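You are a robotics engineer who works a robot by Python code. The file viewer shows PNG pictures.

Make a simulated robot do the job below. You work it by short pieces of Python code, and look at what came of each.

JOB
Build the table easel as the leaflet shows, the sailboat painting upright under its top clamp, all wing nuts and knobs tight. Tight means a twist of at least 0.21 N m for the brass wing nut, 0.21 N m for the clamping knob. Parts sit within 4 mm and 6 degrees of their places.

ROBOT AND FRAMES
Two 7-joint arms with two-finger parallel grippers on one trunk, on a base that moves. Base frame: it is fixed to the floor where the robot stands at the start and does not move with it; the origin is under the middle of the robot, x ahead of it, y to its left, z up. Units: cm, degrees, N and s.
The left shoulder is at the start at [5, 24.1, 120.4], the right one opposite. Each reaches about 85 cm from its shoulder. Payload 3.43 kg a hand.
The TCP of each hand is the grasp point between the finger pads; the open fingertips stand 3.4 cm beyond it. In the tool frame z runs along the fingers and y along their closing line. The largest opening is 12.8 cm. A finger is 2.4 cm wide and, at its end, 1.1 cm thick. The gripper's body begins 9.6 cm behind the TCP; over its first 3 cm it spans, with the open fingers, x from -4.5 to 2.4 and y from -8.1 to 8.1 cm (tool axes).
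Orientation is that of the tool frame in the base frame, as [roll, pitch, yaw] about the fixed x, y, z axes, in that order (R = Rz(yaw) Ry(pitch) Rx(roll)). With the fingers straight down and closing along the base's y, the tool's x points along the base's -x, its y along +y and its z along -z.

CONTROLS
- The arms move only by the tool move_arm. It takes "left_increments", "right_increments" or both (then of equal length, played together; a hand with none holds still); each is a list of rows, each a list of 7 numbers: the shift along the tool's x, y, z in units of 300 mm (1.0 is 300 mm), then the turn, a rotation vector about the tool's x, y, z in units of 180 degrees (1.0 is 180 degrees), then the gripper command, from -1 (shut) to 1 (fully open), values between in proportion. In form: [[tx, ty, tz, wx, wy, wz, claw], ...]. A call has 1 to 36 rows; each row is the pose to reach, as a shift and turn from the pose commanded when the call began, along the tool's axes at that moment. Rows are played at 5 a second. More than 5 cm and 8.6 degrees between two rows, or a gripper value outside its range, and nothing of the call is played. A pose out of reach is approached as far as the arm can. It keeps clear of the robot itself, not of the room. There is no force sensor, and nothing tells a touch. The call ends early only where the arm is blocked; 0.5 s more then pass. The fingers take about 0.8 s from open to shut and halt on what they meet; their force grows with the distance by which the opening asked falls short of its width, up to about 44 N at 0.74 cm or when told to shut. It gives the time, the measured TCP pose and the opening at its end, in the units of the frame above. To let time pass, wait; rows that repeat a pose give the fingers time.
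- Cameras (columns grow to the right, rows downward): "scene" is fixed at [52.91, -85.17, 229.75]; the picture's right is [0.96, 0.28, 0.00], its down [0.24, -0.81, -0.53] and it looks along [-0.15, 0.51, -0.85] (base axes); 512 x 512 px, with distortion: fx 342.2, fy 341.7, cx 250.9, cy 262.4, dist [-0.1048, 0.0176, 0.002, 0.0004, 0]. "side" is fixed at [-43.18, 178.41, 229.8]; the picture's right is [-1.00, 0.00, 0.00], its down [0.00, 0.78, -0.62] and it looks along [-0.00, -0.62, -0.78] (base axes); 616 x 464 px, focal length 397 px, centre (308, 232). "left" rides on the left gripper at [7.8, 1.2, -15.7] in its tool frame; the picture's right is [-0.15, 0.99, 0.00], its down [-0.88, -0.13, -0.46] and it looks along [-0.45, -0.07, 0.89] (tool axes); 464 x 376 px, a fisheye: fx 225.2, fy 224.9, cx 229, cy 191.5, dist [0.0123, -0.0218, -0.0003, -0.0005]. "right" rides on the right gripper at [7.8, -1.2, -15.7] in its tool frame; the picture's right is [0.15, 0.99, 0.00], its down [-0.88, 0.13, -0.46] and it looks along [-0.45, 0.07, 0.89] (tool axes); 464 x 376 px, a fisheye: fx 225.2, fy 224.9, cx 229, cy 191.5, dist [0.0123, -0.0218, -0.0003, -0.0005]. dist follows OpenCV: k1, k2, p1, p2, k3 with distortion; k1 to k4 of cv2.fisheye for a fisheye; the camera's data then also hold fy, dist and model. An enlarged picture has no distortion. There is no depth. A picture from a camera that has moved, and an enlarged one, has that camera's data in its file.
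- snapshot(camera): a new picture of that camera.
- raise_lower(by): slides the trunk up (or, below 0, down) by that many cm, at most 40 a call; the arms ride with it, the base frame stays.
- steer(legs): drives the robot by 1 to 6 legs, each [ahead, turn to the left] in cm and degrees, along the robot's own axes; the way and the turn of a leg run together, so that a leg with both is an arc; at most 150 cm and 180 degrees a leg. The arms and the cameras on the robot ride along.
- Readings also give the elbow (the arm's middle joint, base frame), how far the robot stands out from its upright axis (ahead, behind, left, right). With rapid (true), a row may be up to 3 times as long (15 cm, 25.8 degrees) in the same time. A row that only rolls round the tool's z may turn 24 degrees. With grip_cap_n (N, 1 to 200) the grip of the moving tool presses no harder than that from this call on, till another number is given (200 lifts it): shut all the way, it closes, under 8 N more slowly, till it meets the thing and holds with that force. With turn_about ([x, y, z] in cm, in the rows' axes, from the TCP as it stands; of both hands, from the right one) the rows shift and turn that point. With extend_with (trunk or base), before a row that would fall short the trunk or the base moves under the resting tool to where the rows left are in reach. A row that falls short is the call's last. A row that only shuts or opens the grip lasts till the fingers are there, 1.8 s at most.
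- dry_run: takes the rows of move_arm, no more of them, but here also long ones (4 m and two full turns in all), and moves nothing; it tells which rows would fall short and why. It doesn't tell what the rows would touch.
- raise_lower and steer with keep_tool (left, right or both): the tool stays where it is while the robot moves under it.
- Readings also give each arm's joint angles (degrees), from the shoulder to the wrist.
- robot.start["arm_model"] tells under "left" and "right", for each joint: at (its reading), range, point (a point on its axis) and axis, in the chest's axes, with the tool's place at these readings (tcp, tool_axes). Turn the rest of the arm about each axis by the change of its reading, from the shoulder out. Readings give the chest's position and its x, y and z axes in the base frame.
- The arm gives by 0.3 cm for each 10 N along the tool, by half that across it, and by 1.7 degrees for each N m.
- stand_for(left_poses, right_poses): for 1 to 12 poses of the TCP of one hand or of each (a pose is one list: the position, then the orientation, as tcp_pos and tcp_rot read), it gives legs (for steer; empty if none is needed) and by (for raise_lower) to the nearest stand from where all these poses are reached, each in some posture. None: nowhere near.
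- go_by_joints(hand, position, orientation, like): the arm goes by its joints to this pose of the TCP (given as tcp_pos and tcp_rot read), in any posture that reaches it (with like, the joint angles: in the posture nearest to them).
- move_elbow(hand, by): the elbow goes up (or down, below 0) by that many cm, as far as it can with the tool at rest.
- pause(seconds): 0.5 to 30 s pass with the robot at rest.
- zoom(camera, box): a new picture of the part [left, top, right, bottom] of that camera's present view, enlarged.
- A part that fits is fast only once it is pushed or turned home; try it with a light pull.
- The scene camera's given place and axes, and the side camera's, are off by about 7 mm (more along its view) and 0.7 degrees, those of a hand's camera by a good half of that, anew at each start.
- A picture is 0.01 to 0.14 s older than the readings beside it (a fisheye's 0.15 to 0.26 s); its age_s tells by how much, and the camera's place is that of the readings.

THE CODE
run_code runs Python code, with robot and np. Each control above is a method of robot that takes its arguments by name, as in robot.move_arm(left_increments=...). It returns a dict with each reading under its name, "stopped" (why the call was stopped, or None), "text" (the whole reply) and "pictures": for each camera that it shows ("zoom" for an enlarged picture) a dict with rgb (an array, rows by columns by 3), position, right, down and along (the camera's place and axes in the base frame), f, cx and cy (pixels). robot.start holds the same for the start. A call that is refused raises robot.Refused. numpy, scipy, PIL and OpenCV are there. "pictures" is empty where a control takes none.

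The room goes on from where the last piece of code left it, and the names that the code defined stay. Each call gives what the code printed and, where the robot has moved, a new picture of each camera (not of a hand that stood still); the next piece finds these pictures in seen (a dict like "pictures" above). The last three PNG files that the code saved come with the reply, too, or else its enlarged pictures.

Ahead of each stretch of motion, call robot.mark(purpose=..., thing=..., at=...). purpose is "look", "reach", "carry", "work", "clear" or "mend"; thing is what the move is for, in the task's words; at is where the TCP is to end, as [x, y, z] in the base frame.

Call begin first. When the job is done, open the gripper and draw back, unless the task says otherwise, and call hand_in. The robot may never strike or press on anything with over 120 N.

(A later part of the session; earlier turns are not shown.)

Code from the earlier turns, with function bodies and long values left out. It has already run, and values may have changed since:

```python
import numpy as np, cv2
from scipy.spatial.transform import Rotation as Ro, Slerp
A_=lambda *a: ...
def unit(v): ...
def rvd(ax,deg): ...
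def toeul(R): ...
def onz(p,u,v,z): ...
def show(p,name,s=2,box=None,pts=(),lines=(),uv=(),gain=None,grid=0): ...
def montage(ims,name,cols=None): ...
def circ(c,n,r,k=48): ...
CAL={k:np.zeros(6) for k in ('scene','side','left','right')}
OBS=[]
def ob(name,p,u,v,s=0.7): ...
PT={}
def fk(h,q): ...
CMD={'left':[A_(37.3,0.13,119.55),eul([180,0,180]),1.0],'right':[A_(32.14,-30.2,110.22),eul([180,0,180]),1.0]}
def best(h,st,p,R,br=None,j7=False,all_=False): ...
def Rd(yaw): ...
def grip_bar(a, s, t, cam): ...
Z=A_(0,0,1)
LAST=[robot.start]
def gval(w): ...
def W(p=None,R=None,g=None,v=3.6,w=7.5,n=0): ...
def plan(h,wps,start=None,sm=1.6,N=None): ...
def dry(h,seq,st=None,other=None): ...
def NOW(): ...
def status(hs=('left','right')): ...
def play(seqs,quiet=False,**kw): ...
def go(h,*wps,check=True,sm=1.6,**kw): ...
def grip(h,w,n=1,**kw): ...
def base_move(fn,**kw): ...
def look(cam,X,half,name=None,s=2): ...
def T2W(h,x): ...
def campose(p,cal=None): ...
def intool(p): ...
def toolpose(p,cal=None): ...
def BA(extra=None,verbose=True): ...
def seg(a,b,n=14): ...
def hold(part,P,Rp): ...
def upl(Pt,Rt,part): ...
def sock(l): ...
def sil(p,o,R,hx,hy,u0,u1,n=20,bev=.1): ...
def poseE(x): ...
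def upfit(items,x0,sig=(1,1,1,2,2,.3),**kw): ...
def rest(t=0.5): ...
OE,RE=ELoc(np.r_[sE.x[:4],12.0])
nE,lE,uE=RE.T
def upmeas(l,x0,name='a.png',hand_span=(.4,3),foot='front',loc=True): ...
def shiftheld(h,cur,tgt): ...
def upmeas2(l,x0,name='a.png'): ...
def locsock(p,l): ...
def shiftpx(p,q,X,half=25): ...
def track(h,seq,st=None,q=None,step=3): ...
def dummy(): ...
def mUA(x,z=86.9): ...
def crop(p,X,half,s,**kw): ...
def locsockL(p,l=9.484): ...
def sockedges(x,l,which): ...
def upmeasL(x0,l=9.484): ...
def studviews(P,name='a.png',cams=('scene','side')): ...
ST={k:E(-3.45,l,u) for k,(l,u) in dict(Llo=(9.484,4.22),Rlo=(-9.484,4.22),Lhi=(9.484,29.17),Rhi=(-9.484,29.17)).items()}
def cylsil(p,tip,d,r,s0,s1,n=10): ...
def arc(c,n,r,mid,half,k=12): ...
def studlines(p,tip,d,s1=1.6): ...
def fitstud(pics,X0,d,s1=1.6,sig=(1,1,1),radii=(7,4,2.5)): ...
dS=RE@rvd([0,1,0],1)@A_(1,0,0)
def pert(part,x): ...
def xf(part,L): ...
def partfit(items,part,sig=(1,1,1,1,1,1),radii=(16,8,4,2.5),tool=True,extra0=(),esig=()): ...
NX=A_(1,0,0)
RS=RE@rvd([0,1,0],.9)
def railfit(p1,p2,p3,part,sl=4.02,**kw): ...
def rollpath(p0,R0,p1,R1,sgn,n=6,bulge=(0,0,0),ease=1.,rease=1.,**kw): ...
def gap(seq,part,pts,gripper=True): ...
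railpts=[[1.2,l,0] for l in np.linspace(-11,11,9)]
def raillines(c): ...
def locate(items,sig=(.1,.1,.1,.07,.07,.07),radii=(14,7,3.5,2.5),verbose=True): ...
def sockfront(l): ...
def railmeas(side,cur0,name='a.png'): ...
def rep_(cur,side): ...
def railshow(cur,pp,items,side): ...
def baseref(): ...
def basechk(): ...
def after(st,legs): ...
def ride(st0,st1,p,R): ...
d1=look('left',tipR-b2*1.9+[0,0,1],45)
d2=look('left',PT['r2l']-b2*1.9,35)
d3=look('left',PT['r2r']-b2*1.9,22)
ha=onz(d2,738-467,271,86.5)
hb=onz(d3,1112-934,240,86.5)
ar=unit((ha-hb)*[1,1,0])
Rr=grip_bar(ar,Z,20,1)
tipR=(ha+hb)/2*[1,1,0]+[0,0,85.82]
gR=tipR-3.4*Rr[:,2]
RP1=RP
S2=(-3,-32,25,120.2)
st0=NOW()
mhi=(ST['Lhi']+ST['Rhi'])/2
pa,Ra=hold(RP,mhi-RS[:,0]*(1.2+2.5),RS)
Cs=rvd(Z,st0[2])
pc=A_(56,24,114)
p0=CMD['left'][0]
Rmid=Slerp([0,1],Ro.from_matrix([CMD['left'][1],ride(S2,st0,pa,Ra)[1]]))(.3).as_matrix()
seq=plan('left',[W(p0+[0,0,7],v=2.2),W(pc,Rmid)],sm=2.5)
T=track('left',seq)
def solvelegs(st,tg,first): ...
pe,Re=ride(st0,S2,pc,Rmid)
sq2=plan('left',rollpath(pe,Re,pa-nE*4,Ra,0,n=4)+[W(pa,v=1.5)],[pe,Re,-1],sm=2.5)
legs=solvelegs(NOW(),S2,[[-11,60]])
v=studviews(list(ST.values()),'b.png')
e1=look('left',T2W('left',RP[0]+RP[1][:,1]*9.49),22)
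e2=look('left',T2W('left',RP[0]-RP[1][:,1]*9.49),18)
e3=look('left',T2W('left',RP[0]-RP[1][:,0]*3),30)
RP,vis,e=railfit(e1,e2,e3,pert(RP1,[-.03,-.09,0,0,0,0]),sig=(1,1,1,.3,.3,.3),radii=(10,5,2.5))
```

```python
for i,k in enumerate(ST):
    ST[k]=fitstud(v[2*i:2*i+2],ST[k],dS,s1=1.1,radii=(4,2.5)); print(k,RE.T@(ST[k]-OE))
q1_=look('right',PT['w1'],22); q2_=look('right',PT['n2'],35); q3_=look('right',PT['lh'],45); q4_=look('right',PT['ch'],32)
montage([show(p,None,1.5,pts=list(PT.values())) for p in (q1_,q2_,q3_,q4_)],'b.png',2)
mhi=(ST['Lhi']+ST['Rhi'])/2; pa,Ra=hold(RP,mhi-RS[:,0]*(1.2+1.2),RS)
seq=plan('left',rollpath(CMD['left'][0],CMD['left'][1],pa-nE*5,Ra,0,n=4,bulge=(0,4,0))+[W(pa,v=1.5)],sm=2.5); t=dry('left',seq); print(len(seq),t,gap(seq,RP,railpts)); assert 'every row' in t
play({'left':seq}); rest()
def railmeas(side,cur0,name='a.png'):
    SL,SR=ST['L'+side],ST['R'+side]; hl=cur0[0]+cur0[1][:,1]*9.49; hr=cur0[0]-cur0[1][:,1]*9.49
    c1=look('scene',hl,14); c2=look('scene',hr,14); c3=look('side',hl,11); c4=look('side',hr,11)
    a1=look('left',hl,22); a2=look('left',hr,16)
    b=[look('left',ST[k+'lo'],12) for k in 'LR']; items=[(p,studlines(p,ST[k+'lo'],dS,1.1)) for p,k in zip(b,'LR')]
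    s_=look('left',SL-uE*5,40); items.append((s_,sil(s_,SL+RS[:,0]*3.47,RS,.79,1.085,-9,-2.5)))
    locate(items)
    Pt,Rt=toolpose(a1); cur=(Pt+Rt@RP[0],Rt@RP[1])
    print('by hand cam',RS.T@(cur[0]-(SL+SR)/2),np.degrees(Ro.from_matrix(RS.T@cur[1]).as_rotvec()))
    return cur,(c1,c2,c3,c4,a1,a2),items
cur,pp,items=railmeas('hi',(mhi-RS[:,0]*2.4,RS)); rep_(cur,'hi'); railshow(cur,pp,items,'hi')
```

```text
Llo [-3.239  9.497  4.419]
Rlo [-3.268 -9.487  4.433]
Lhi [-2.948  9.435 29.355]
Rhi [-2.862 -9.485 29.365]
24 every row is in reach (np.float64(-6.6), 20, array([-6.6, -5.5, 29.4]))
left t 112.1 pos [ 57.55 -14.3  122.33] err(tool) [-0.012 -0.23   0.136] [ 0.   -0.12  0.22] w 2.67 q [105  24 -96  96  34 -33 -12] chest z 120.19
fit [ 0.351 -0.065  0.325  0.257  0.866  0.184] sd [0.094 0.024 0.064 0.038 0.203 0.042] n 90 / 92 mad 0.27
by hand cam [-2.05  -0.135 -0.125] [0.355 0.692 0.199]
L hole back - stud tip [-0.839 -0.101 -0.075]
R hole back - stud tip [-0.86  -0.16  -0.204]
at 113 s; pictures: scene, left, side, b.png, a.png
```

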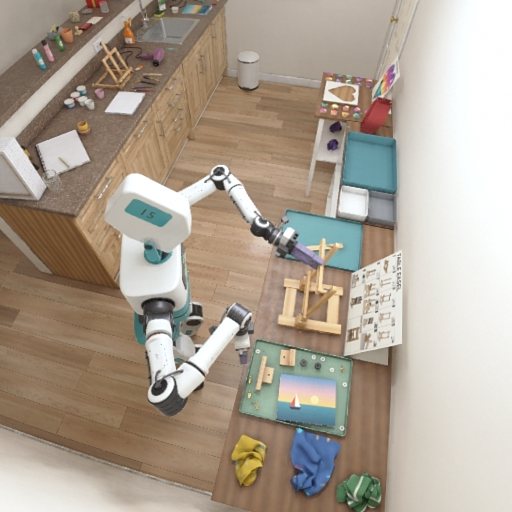

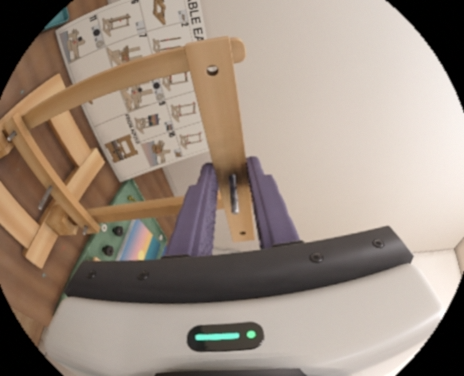

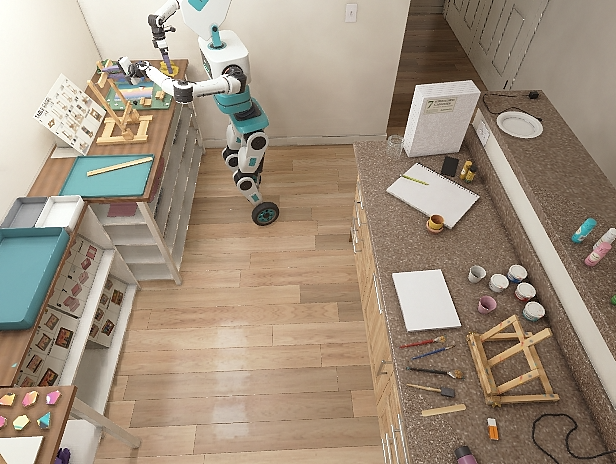

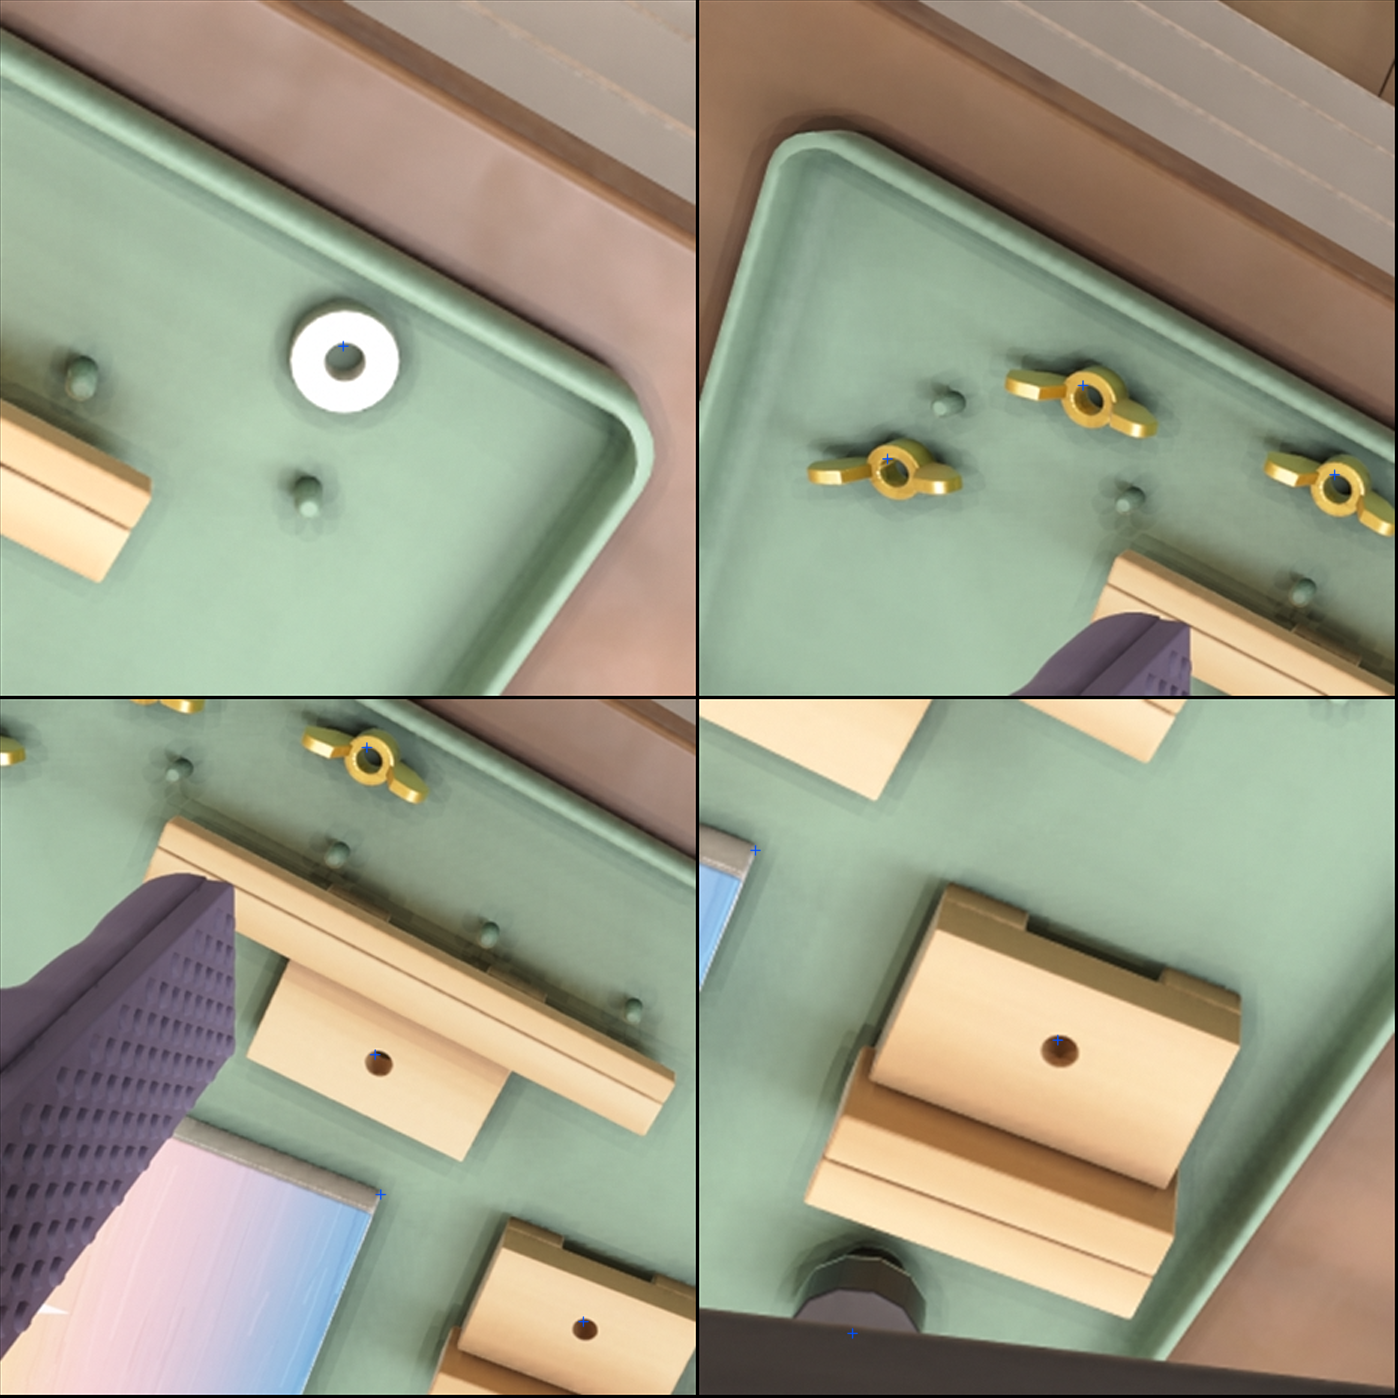

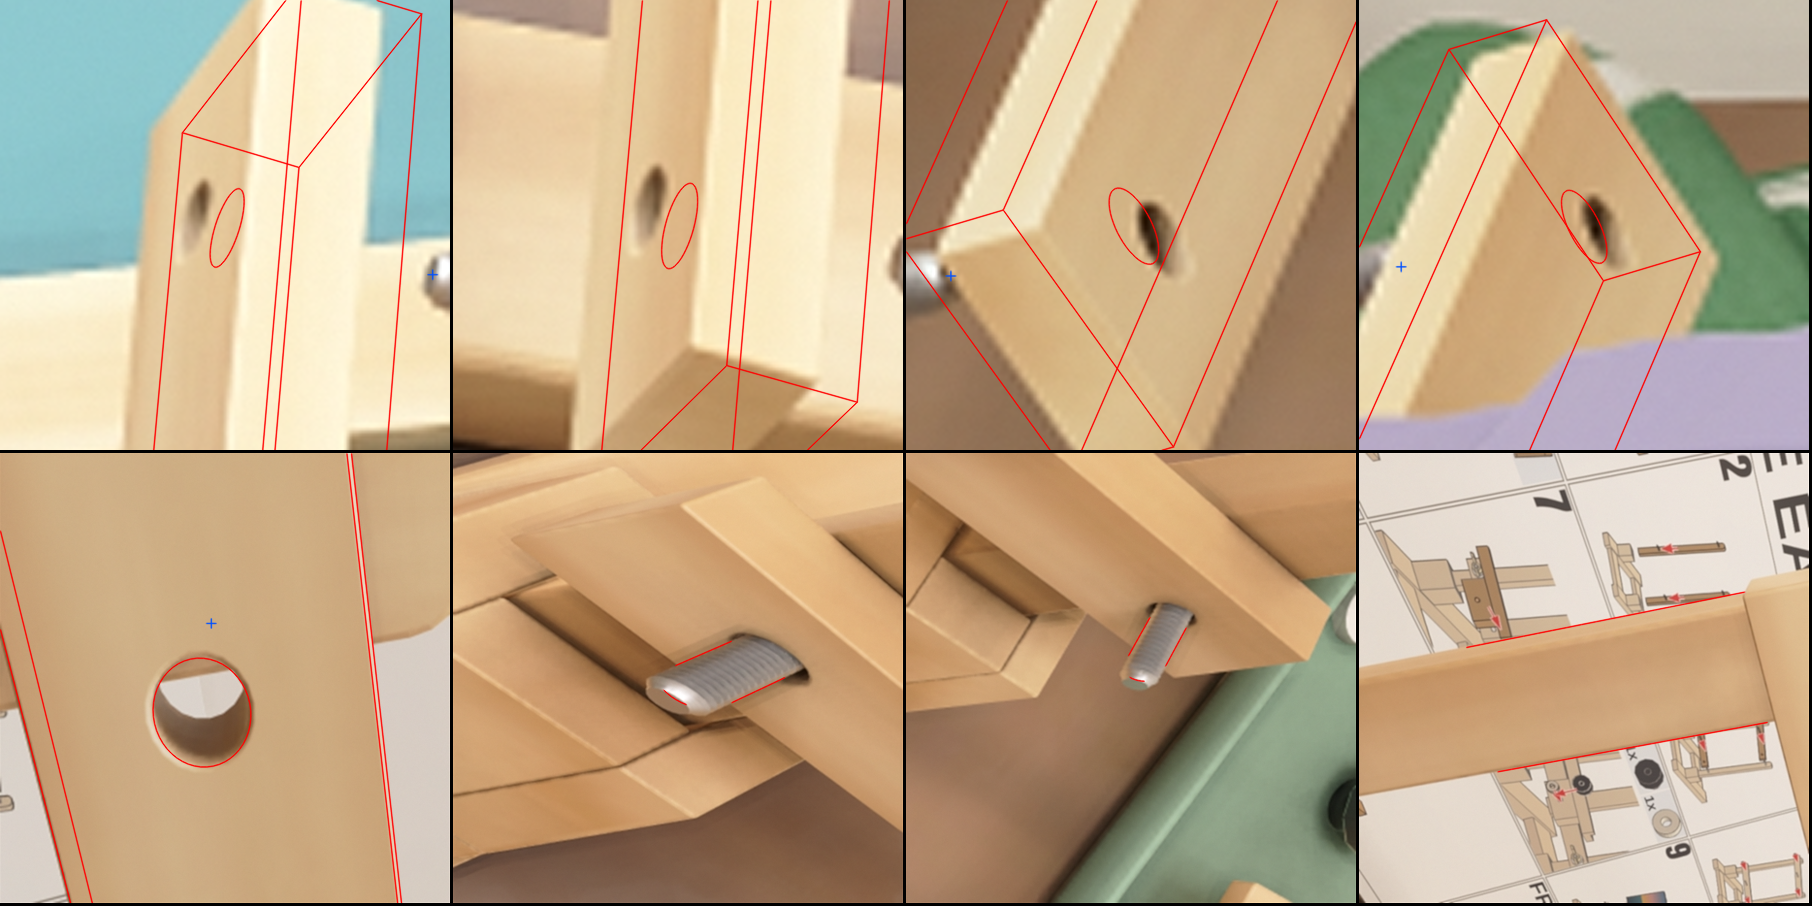

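```python
def visbox(p,c,lo,hi,clip=None,n=12,inset=.02):
    """edges of a box (part frame) that face the camera; clip=(axis,a,b) keeps that stretch"""
    cam=(campose(p)[0]-c[0])@c[1]; L=[]
    for ax in range(3):
        i,j=[k for k in range(3) if k!=ax]
        for a,sa in ((lo[i],-1),(hi[i],1)):
            for b,sb_ in ((lo[j],-1),(hi[j],1)):
                if (cam[i]-a)*sa>0 or (cam[j]-b)*sb_>0:
                    q=np.zeros((2,3)); q[:,i]=a-sa*inset;q[:,j]=b-sb_*inset;q[:,ax]=[lo[ax]+.15,hi[ax]-.15]
                    if clip:
                        if ax==clip[0]: q[:,ax]=np.clip(q[:,ax],clip[1],clip[2])
                        elif not clip[1]<=q[0,clip[0]]<=clip[2]: continue
                    L.append(seg(q[0],q[1],n))
    return L
def railfix(pp,cur,radii=(7,4,2.5)):
    items=[]
    for p,sg in zip(pp[:4],(1,-1,1,-1)):
        cl=(1,7.5,12) if sg>0 else (1,-12,-8.5)
        items.append((p,lambda e,p=p,sg=sg,cl=cl:visbox(p,cur,[0,-e[0],-1.395],[e[1],e[0],1.395],cl)+[circ([0,9.49*sg,0],NX,.39,20)]))
    c,vis,e=partfit(items,cur,sig=(1,1,1,1,.2,1),radii=radii,tool=False,extra0=[11.5,1.2],esig=[.03,.02])
    return c,vis
CAL[pp[4]['_k']]=np.zeros(6); Pt,Rt=toolpose(pp[4]); cur=(Pt+Rt@RP[0],Rt@RP[1]); rep_(cur,'hi')
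cur,vis=railfix(pp,cur,(10,5,2.5)); rep_(cur,'hi'); print(np.degrees(Ro.from_matrix(RS.T@cur[1]).as_rotvec()))
montage([crop(p,cur[0]+cur[1][:,1]*9.49*sg,75,3,lines=L) for (p,L),sg in zip(vis,(1,-1,1,-1))],'a.png')
```

```text
L hole back - stud tip [-1.102 -0.082 -0.216]
R hole back - stud tip [-1.205 -0.141 -0.251]
fit [ 0.027  0.095 -0.035 -0.003 -0.156  0.201 11.494  1.204] sd [0.005 0.004 0.004 0.019 0.155 0.018 0.004 0.006] n 358 / 372 mad 0.46
L hole back - stud tip [-1.107  0.017 -0.248]
R hole back - stud tip [-1.145 -0.042 -0.282]
[ 0.067 -0.305  0.147]
at 113 s; pictures: a.png
```

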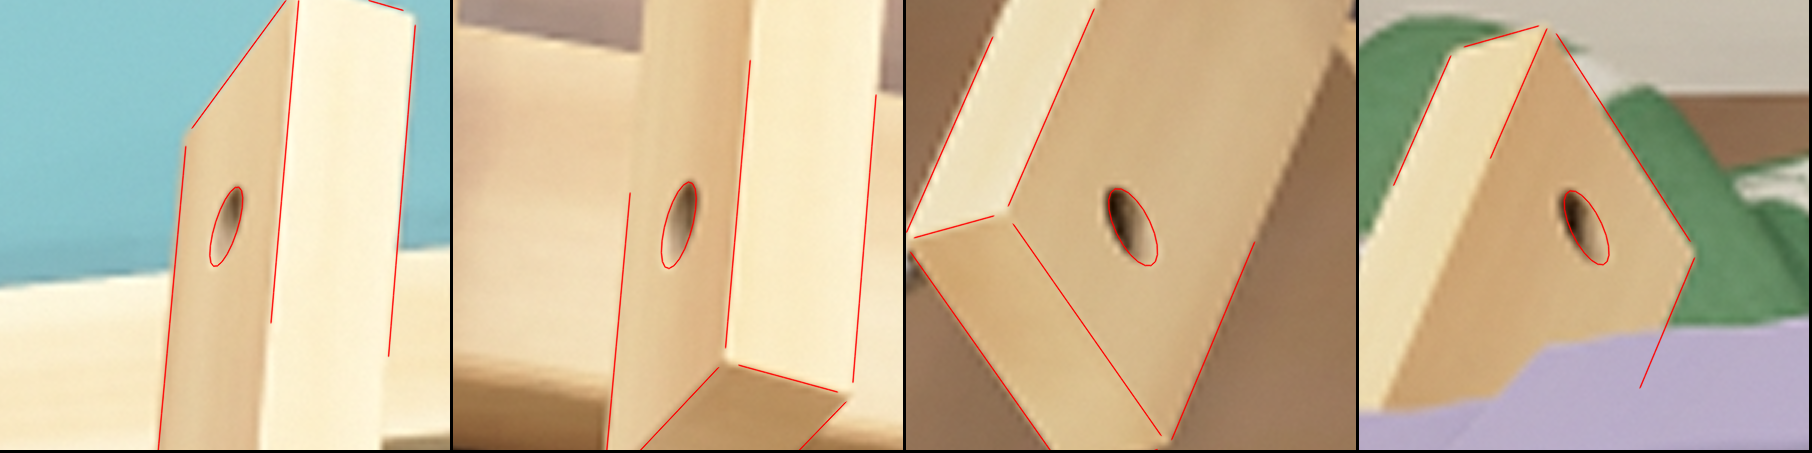

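```python
def railpics(cur):
    hl=cur[0]+cur[1][:,1]*9.49; hr=cur[0]-cur[1][:,1]*9.49
    return look('scene',hl,14),look('scene',hr,14),look('side',hl,11),look('side',hr,11),look('left',hl,22)
d=RS@[.85,.012,.265]; p=CMD['left'][0]
go('left',W(p+RS@[.3,.012,.265],v=.3),W(p+d,v=.3),sm=.8); rest()
cur=(cur[0]+d,cur[1]); pp=railpics(cur); cur,vis=railfix(pp,cur); rep_(cur,'hi')
montage([crop(p,cur[0]+cur[1][:,1]*9.49*sg,75,3,lines=L) for (p,L),sg in zip(vis[:3],(1,-1,1))]+[show(pp[4],None,.97)],'a.png')
```

```text
left t 113.6 pos [ 58.42 -14.19 122.54] err(tool) [-0.008 -0.094  0.088] [ 0.1  -0.06  0.  ] w 2.67 q [105  22 -96  93  36 -32 -13] chest z 120.19
fit [-0.063  0.011  0.051  0.022 -0.038  0.004 11.493  1.204] sd [0.004 0.004 0.004 0.018 0.143 0.017 0.005 0.006] n 361 / 372 mad 0.46
L hole back - stud tip [-0.321  0.04   0.072]
R hole back - stud tip [-0.357 -0.019  0.031]
at 114 s; pictures: scene, left, side, a.png
```

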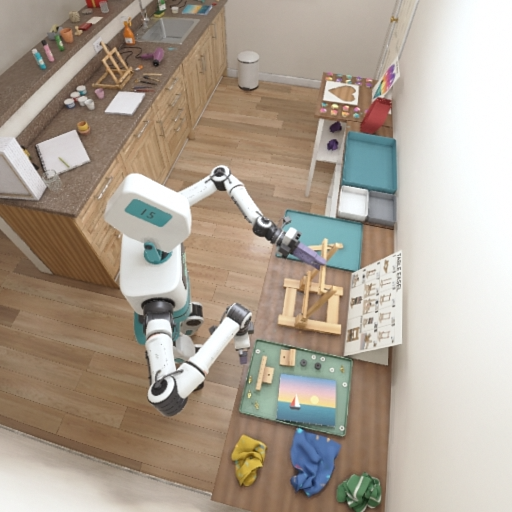

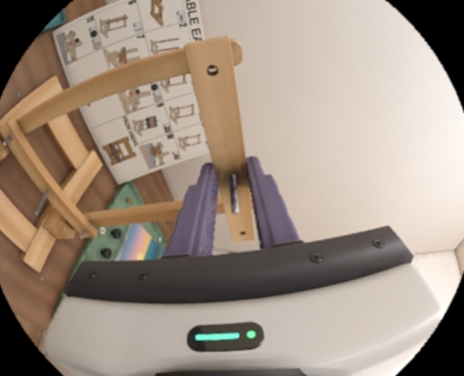

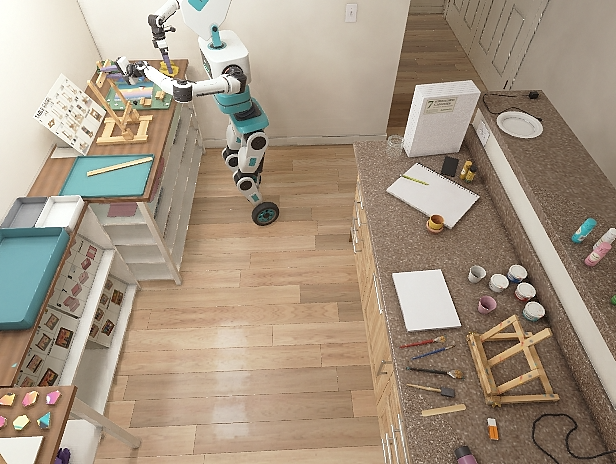

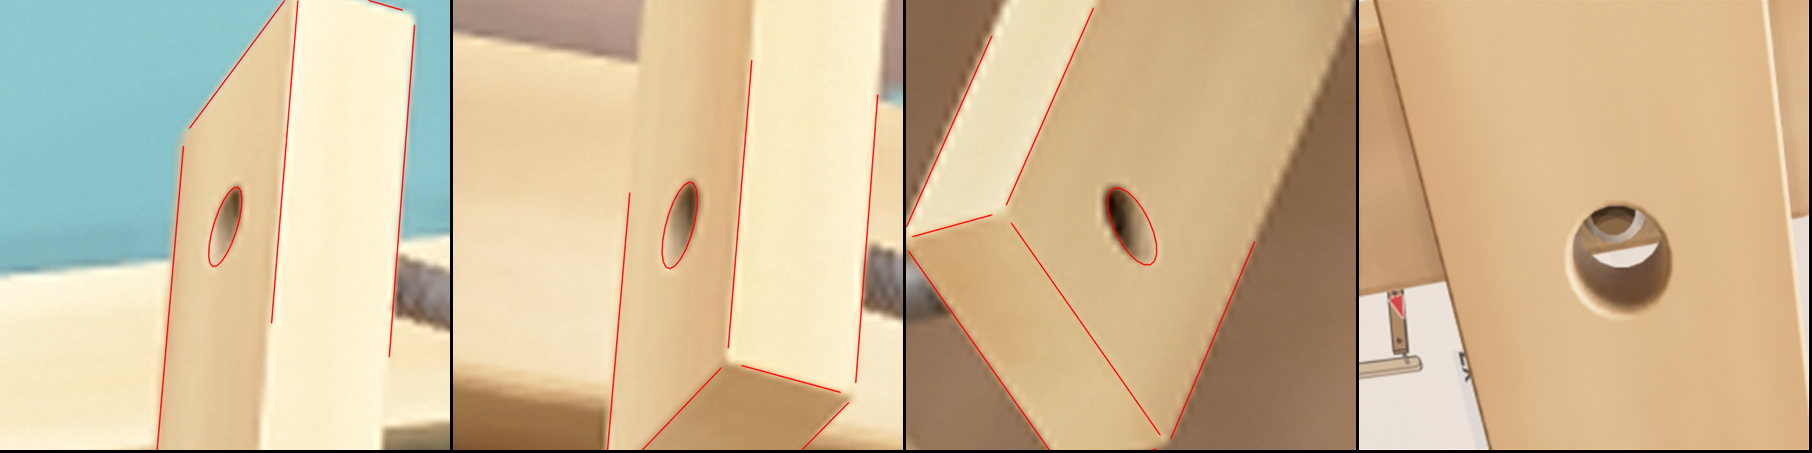

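```python
p=CMD['left'][0]
go('left',W(p+RS@[.1,-.015,-.05],v=.15),W(p+RS@[1.1,-.015,-.05],v=.3),sm=.8); rest()
basechk()
a1=look('left',ST['Lhi'],22); c2=look('scene',ST['Rhi'],14); c1=look('scene',ST['Lhi'],14)
montage([show(a1,None,1.),crop(c1,ST['Lhi'],77,3),crop(c2,ST['Rhi'],77,3)],'a.png')
```

```text
left t 115.5 pos [ 59.36 -14.1  122.11] err(tool) [-0.016 -0.253  0.003] [ 0.1  -0.06  0.  ] w 2.67 q [105  21 -97  91  36 -31 -14] chest z 120.19
base shift [(array([-0.002,  0.   ]), 1.0), (array([-0.001,  0.002]), 1.0)]
at 116 s; pictures: scene, left, side, a.png
```

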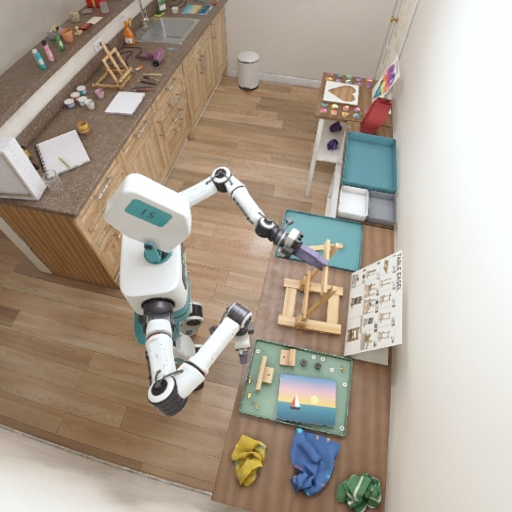

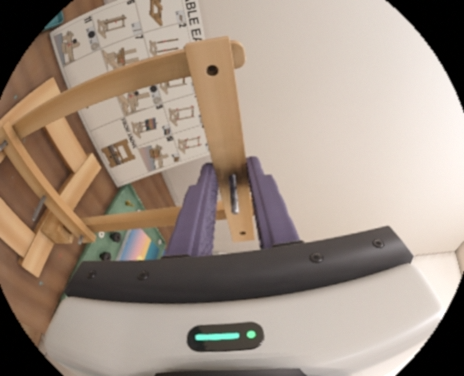

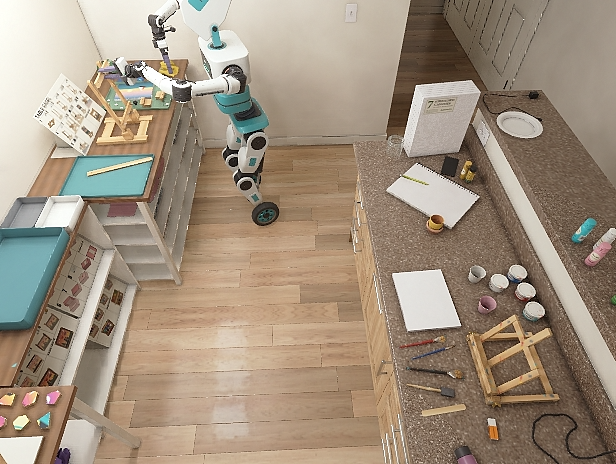

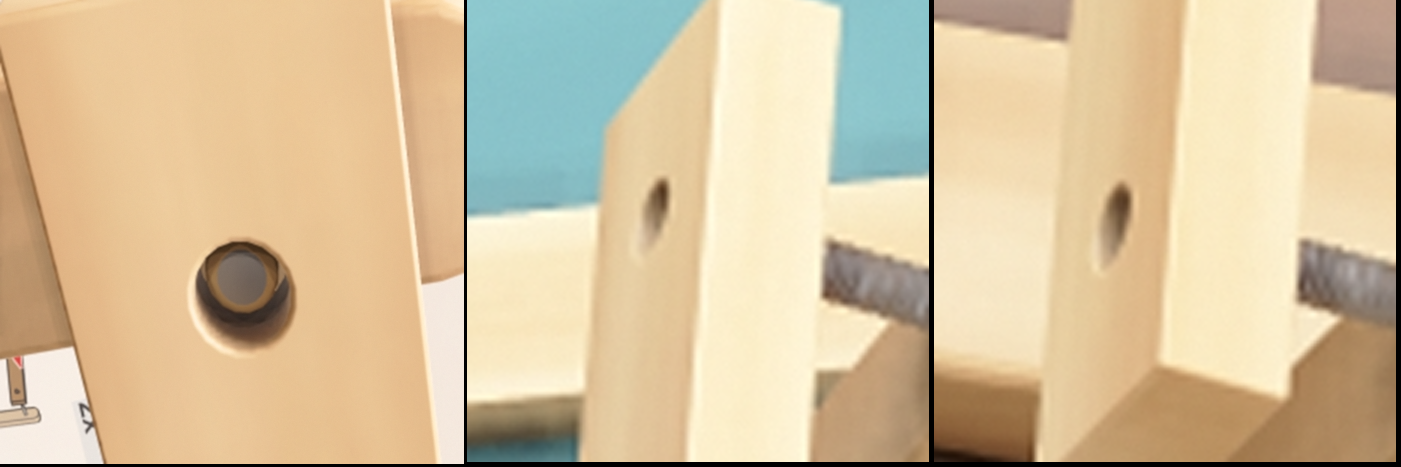

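```python
p=CMD['left'][0]
go('left',W(p+RS@[1.95,0,0.02],v=.4),sm=.8); basechk()
robot.mark(purpose='clear',thing='cross rail',at=[24.,22.,112.])
go('left',W(g=gval(4.2),n=1),W(n=2),sm=.3)
p=CMD['left'][0]; R0=CMD['left'][1]; p1=p-nE*7.5
am=unit((PT['mt']-PT['mb'])*[1,1,0]); Rm=grip_bar(am,Z,15,1)
seq=plan('left',[W(p1,v=2.2)]+rollpath(p1,R0,A_(26,22,108),Rm,0,n=4,bulge=(-2,0,0)),sm=2.2); t=dry('left',seq); print(len(seq),t,track('left',seq)[-1].round()); assert 'every row' in t
play({'left':seq}); rest()
for n,p_,q in (('w1',q1_,(345,361)),('n2',q2_,(1089-699,400)),('n3',q2_,(894-699,472)),('n1',q2_,(1338-699,489)),('lh',q3_,(379,1063-699)),('ch',q4_,(1060-699,1051-699))): ob(n,p_,q[0]/1.5,q[1]/1.5,.7)
OBS[:]=[o for o in OBS if o[0]!='pTL']
s=BA(verbose=False); print(CAL['right'],CAL[q1_['_k']],{k:PT[k] for k in('w1','n1','n2','n3','lh','ch')})
st=NOW(); q0=A_(LAST[0]['right_joint angles'])
for yaw in (0,45,90):
    print(yaw,best('right',st,A_(44.4,-41.8,100),Rd(yaw),br=[0],j7=True))
q1=best('right',st,A_(44.4,-41.8,104),Rd(5),br=[0],j7=True)[3]
C=rvd(Z,st[2])
for t in np.linspace(0,1,9):
    pp_,RR,P,_=fk('right',q0+(q1-q0)*t); w=lambda x:(C@x+[st[0],st[1],st[3]]).round()
    print(t,w(pp_+3.4*RR[:,2]),w(P[5]),w(P[3]),w(pp_+RR@[9,0,-15.7]))
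v=studviews(list(ST.values()),'a.png')
```

```text
left t 117.6 pos [ 61.24 -13.98 121.93] err(tool) [-0.086 -0.028 -0.051] [-0.   -0.06  0.  ] w 2.67 q [104  19 -98  86  37 -28 -16] chest z 120.19
base shift [(array([-0.001,  0.001]), 1.0), (array([-0.002,  0.   ]), 1.0)]
left t 119.0 pos [ 61.24 -14.02 121.92] err(tool) [-0.124 -0.039 -0.039] [-0.   -0.06  0.  ] w 4.17 q [104  19 -98  86  37 -28 -16] chest z 120.19
24 every row is in reach [ 115.   70. -102.  102.   94.  -87.   29.    0.]
left t 124.2 pos [ 25.97  21.89 107.9 ] err(tool) [ 0.092 -0.091  0.079] [0.14 0.   0.13] w 4.17 q [ 114   70 -101  103   93  -87   30] chest z 120.3
[ 0.285  0.162 -0.628  0.002  0.001  0.003] [-0.113 -0.092  0.042 -0.     0.    -0.   ] {'w1': array([ 44.487, -41.714,  85.963]), 'n1': array([ 44.628, -54.35 ,  86.332]), 'n2': array([ 45.84 , -59.997,  86.304]), 'n3': array([ 49.737, -63.16 ,  86.31 ]), 'lh': array([ 51.441, -50.496,  87.463]), 'ch': array([ 55.835, -41.641,  87.446])}
0 (np.float64(25.5), np.float64(100.0), np.int64(0), array([ 115.,   62., -113.,  119.,  100.,  -84.,   78.]))
45 (np.float64(25.5), np.float64(100.0), np.int64(0), array([ 115.,   62., -113.,  119.,  100.,  -84.,   33.]))
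90 (np.float64(25.5), np.float64(100.0), np.int64(0), array([ 115.,   62., -113.,  119.,  100.,  -84.,  -12.]))
0.0 [ 39. -47. 107.] [ 39. -47. 134.] [ 28. -75. 135.] [ 31. -51. 126.]
0.125 [ 37. -37. 111.] [ 40. -53. 133.] [ 25. -78. 132.] [ 31. -47. 129.]
0.25 [ 41. -31. 122.] [ 41. -57. 131.] [ 23. -80. 128.] [ 38. -46. 136.]
0.375 [ 50. -32. 131.] [ 43. -58. 129.] [ 24. -81. 124.] [ 48. -52. 138.]
0.5 [ 59. -35. 132.] [ 44. -57. 127.] [ 26. -80. 121.] [ 55. -55. 130.]
0.625 [ 64. -34. 124.] [ 45. -53. 125.] [ 29. -78. 119.] [ 55. -53. 120.]
0.75 [ 62. -32. 113.] [ 45. -49. 125.] [ 33. -76. 120.] [ 49. -48. 114.]
0.875 [ 54. -34. 103.] [ 45. -45. 126.] [ 35. -73. 123.] [ 41. -45. 115.]
1.0 [ 45. -42. 100.] [ 45. -42. 127.] [ 36. -71. 128.] [ 36. -43. 120.]
at 125 s; pictures: scene, left, side, a.png
```

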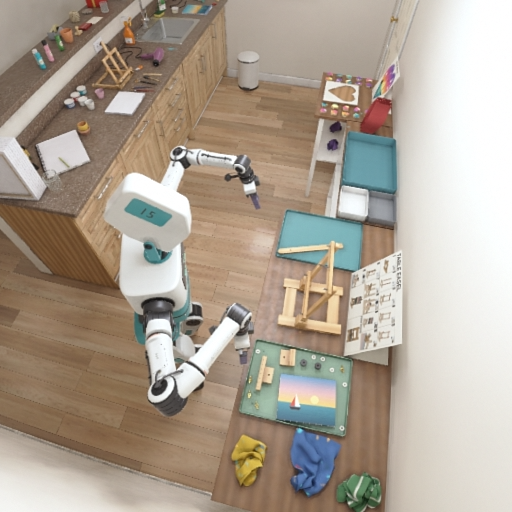

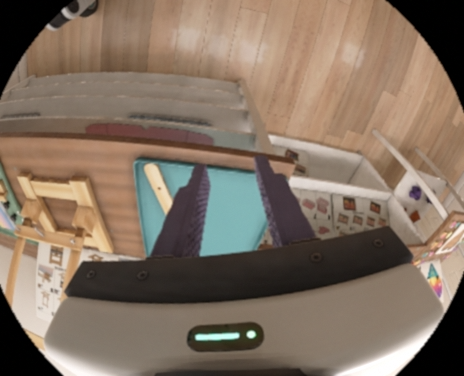

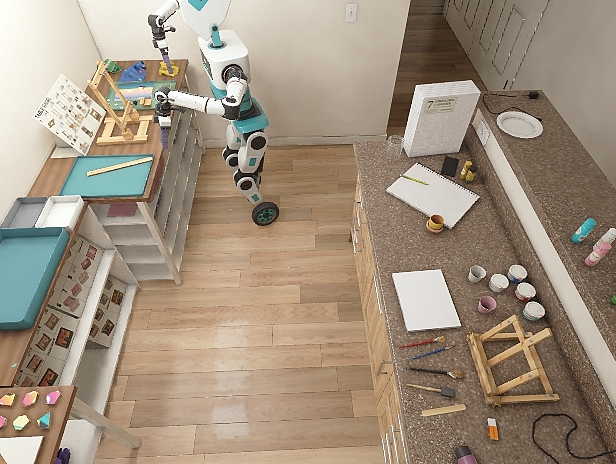

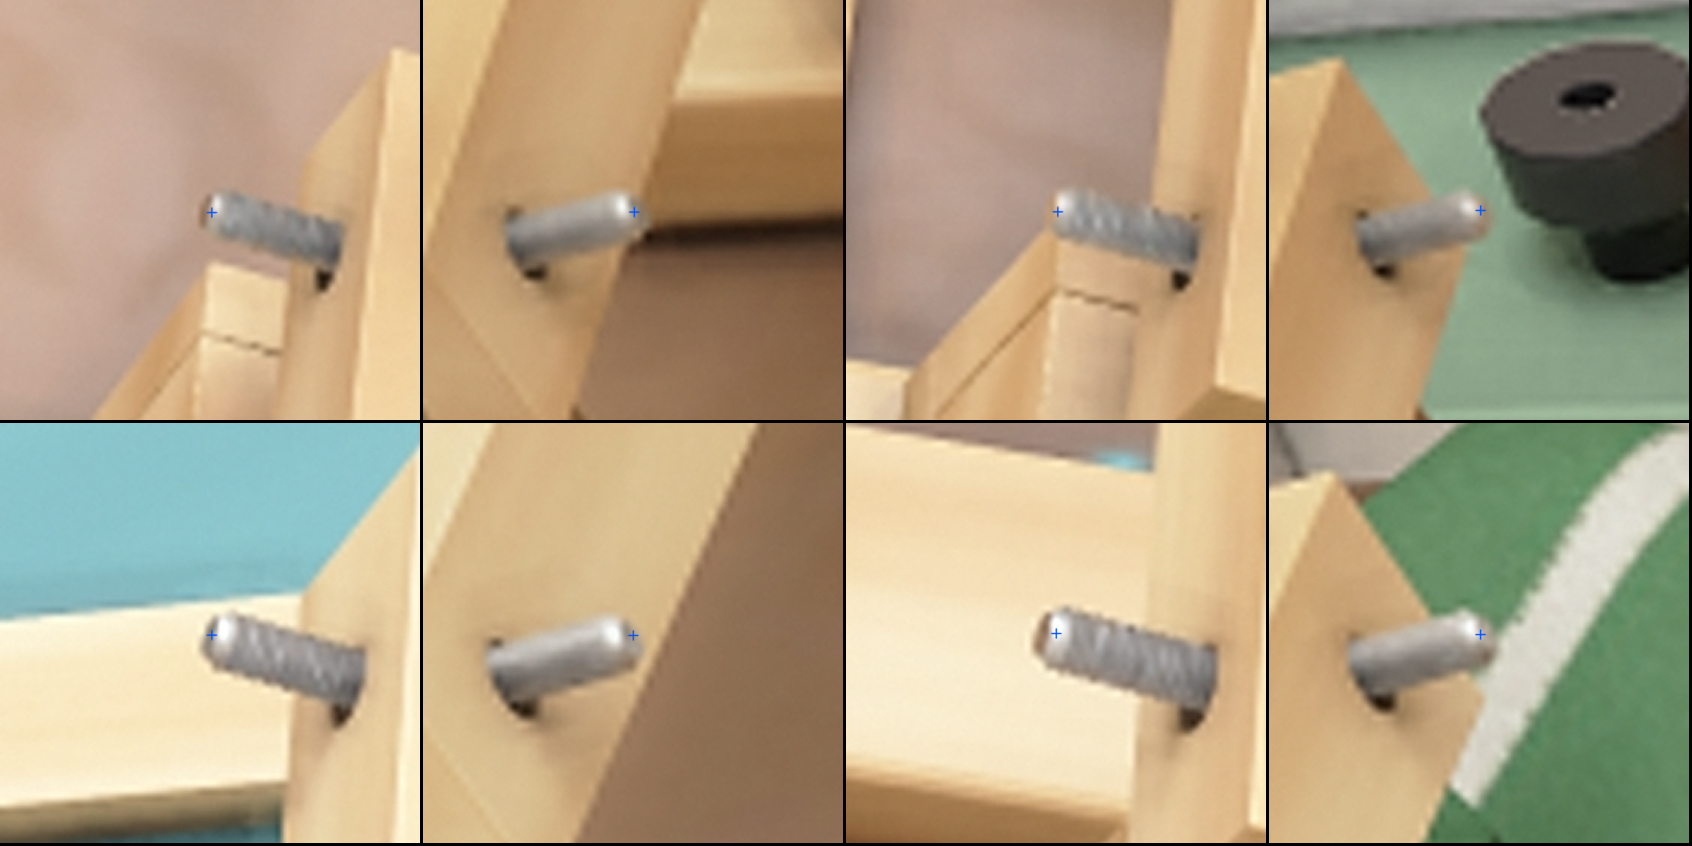

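```python
for i,k in enumerate(ST):
    ST[k]=fitstud(v[2*i:2*i+2],ST[k],dS,s1=1.1,radii=(4,2.5)); print(k,RE.T@(ST[k]-OE))
tg=A_(40,-55,107); b_=best('right',st,tg,Rd(5),br=[0],j7=True); print(b_); q1=b_[3]
for t in np.linspace(0,1,9):
    pp_,RR,P,_=fk('right',q0+(q1-q0)*t); w=lambda x:(C@x+[st[0],st[1],st[3]]).round()
    print(t,w(pp_+3.4*RR[:,2]),w(P[5]),w(P[3]))
robot.mark(purpose='reach',thing='washer',at=[44.5,-41.7,88.8])
try:
    r=robot.go_by_joints(hand='right',position=[float(x) for x in tg],orientation=[float(x) for x in toeul(Rd(5))],like=[float(x) for x in q1]); LAST[0]=r; print(r['text'])
    CMD['right']=[tg.copy(),Rd(5),1.0]; rest(); status(); basechk()
except robot.Refused as e: print('refused',e)
dummy()
```

```text
Llo [-3.199  9.528  4.416]
Rlo [-3.222 -9.447  4.432]
Lhi [-2.902  9.452 29.317]
Rhi [-2.856 -9.509 29.338]
(np.float64(8.2), np.float64(80.0), np.int64(0), array([ 148.,   89., -126.,  128.,  105., -107.,   60.]))
0.0 [ 39. -47. 107.] [ 39. -47. 134.] [ 28. -75. 135.]
0.125 [ 38. -37. 112.] [ 39. -52. 134.] [ 24. -78. 134.]
0.25 [ 42. -32. 124.] [ 39. -57. 134.] [ 21. -80. 131.]
0.375 [ 50. -35. 135.] [ 39. -60. 133.] [ 19. -82. 127.]
0.5 [ 59. -43. 136.] [ 39. -61. 131.] [ 20. -82. 124.]
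0.625 [ 64. -49. 128.] [ 40. -60. 130.] [ 21. -82. 121.]
0.75 [ 62. -51. 116.] [ 40. -59. 129.] [ 23. -82. 120.]
0.875 [ 53. -51. 106.] [ 40. -57. 130.] [ 25. -81. 120.]
1.0 [ 40. -55. 104.] [ 40. -55. 131.] [ 26. -80. 122.]
clock: 132.1
left_tcp_pos: [26.06, 21.78, 107.84]
left_tcp_rot: [179.9, 15.1, -158.5]
left_gripper_width: 4.17
left_joint angles: [117.0, 69.8, -103.9, 102.7, 93.8, -86.2, 29.8]
left_elbow: [-9.14, 21.98, 125.68]
right_tcp_pos: [39.89, -54.99, 106.96]
right_tcp_rot: [179.9, -0.1, -174.8]
right_gripper_width: 12.78
right_joint angles: [124.2, 89.2, -101.9, 127.9, 104.7, -107.1, 59.6]
right_elbow: [26.21, -79.99, 121.22]
trunk travel left (down, up): [-37.3, 2.8]
robot x, y, heading: [-2.86, -32.89, 24.0]
stands out: [50.6, 28.0, 59.0, 61.3]
chest position: [-2.79, -32.71, 120.32]
chest axes: [[0.9136, 0.4066, 0.0001], [-0.4066, 0.9136, 0.0001], [-0.0001, -0.0001, 1.0]]
left t 132.6 pos [ 26.07  21.8  107.83] err(tool) [ 0.053 -0.212  0.162] [-0.01 -0.    0.33] w 4.17 q [ 117   70 -104  103   94  -86   30] chest z 120.32
right t 132.6 pos [ 39.91 -54.95 106.96] err(tool) [0.085 0.058 0.04 ] [-0.1  0.2 -0.3] w 12.78 q [ 124   89 -102  128  105 -107   60] chest z 120.32
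base shift [(array([0.001, 0.001]), 1.0), (array([-0.001,  0.001]), 1.0)]
at 133 s; pictures: scene, right, side, a.png
```

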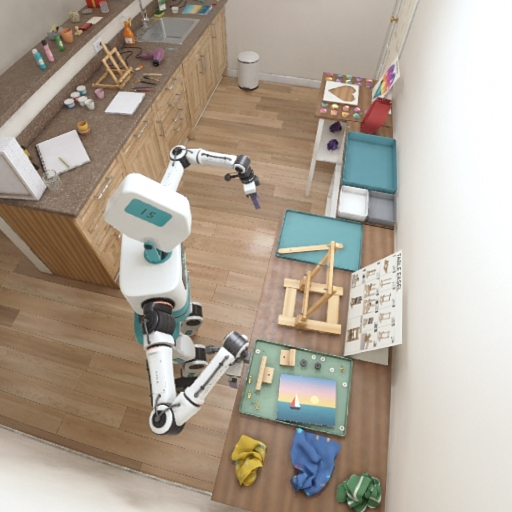

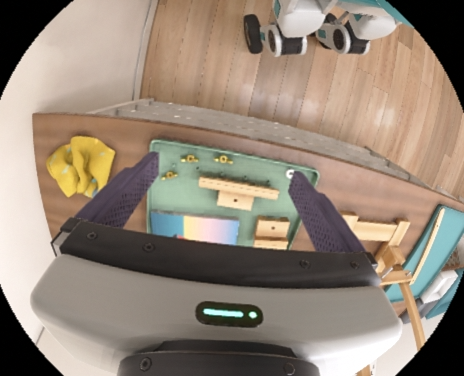

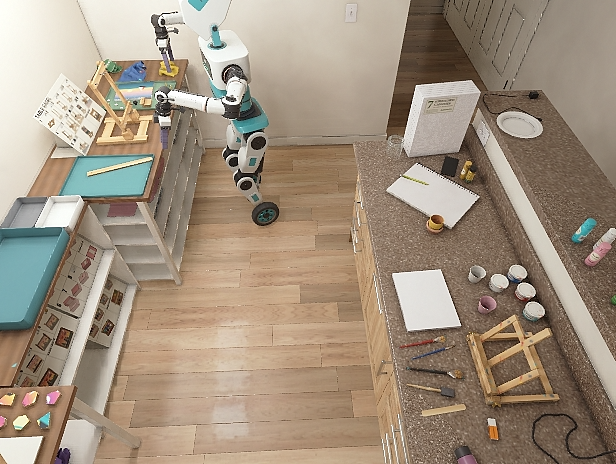

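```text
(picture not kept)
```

```python
q5_=look('right',PT['n2'],32); q6_=look('right',PT['lh'],40); q7_=look('right',PT['n1'],16)
montage([show(p,None,1.3,pts=list(PT.values())) for p in (q5_,q6_,q7_)],'b.png')
ZF=85.33
tw=A_(*PT['w1'][:2],ZF+3.5)
go('right',W(tw+[0,0,8],Rd(5),gval(3.6)),W(tw+[0,0,3.5],v=1.6),sm=2); rest()
w1a=look('right',PT['w1'],22); w1b=look('right',PT['ch'],20); w1c=look('right',PT['n1'],22)
montage([show(p,None,1.3,pts=list(PT.values())) for p in (w1a,w1b,w1c)],'a.png')
print(toolpose(w1a)[0],CMD['right'][0])
```

```text
right t 135.1 pos [ 44.48 -41.8   92.43] err(tool) [ 0.014 -0.085 -0.1  ] [-0.1 -0.   0.3] w 3.61 q [ 102   61 -113  118   89  -76   74] chest z 120.34
[ 44.658 -41.806  92.252] [ 44.487 -41.714  92.33 ]
at 136 s; pictures: scene, right, side, b.png, a.png
```

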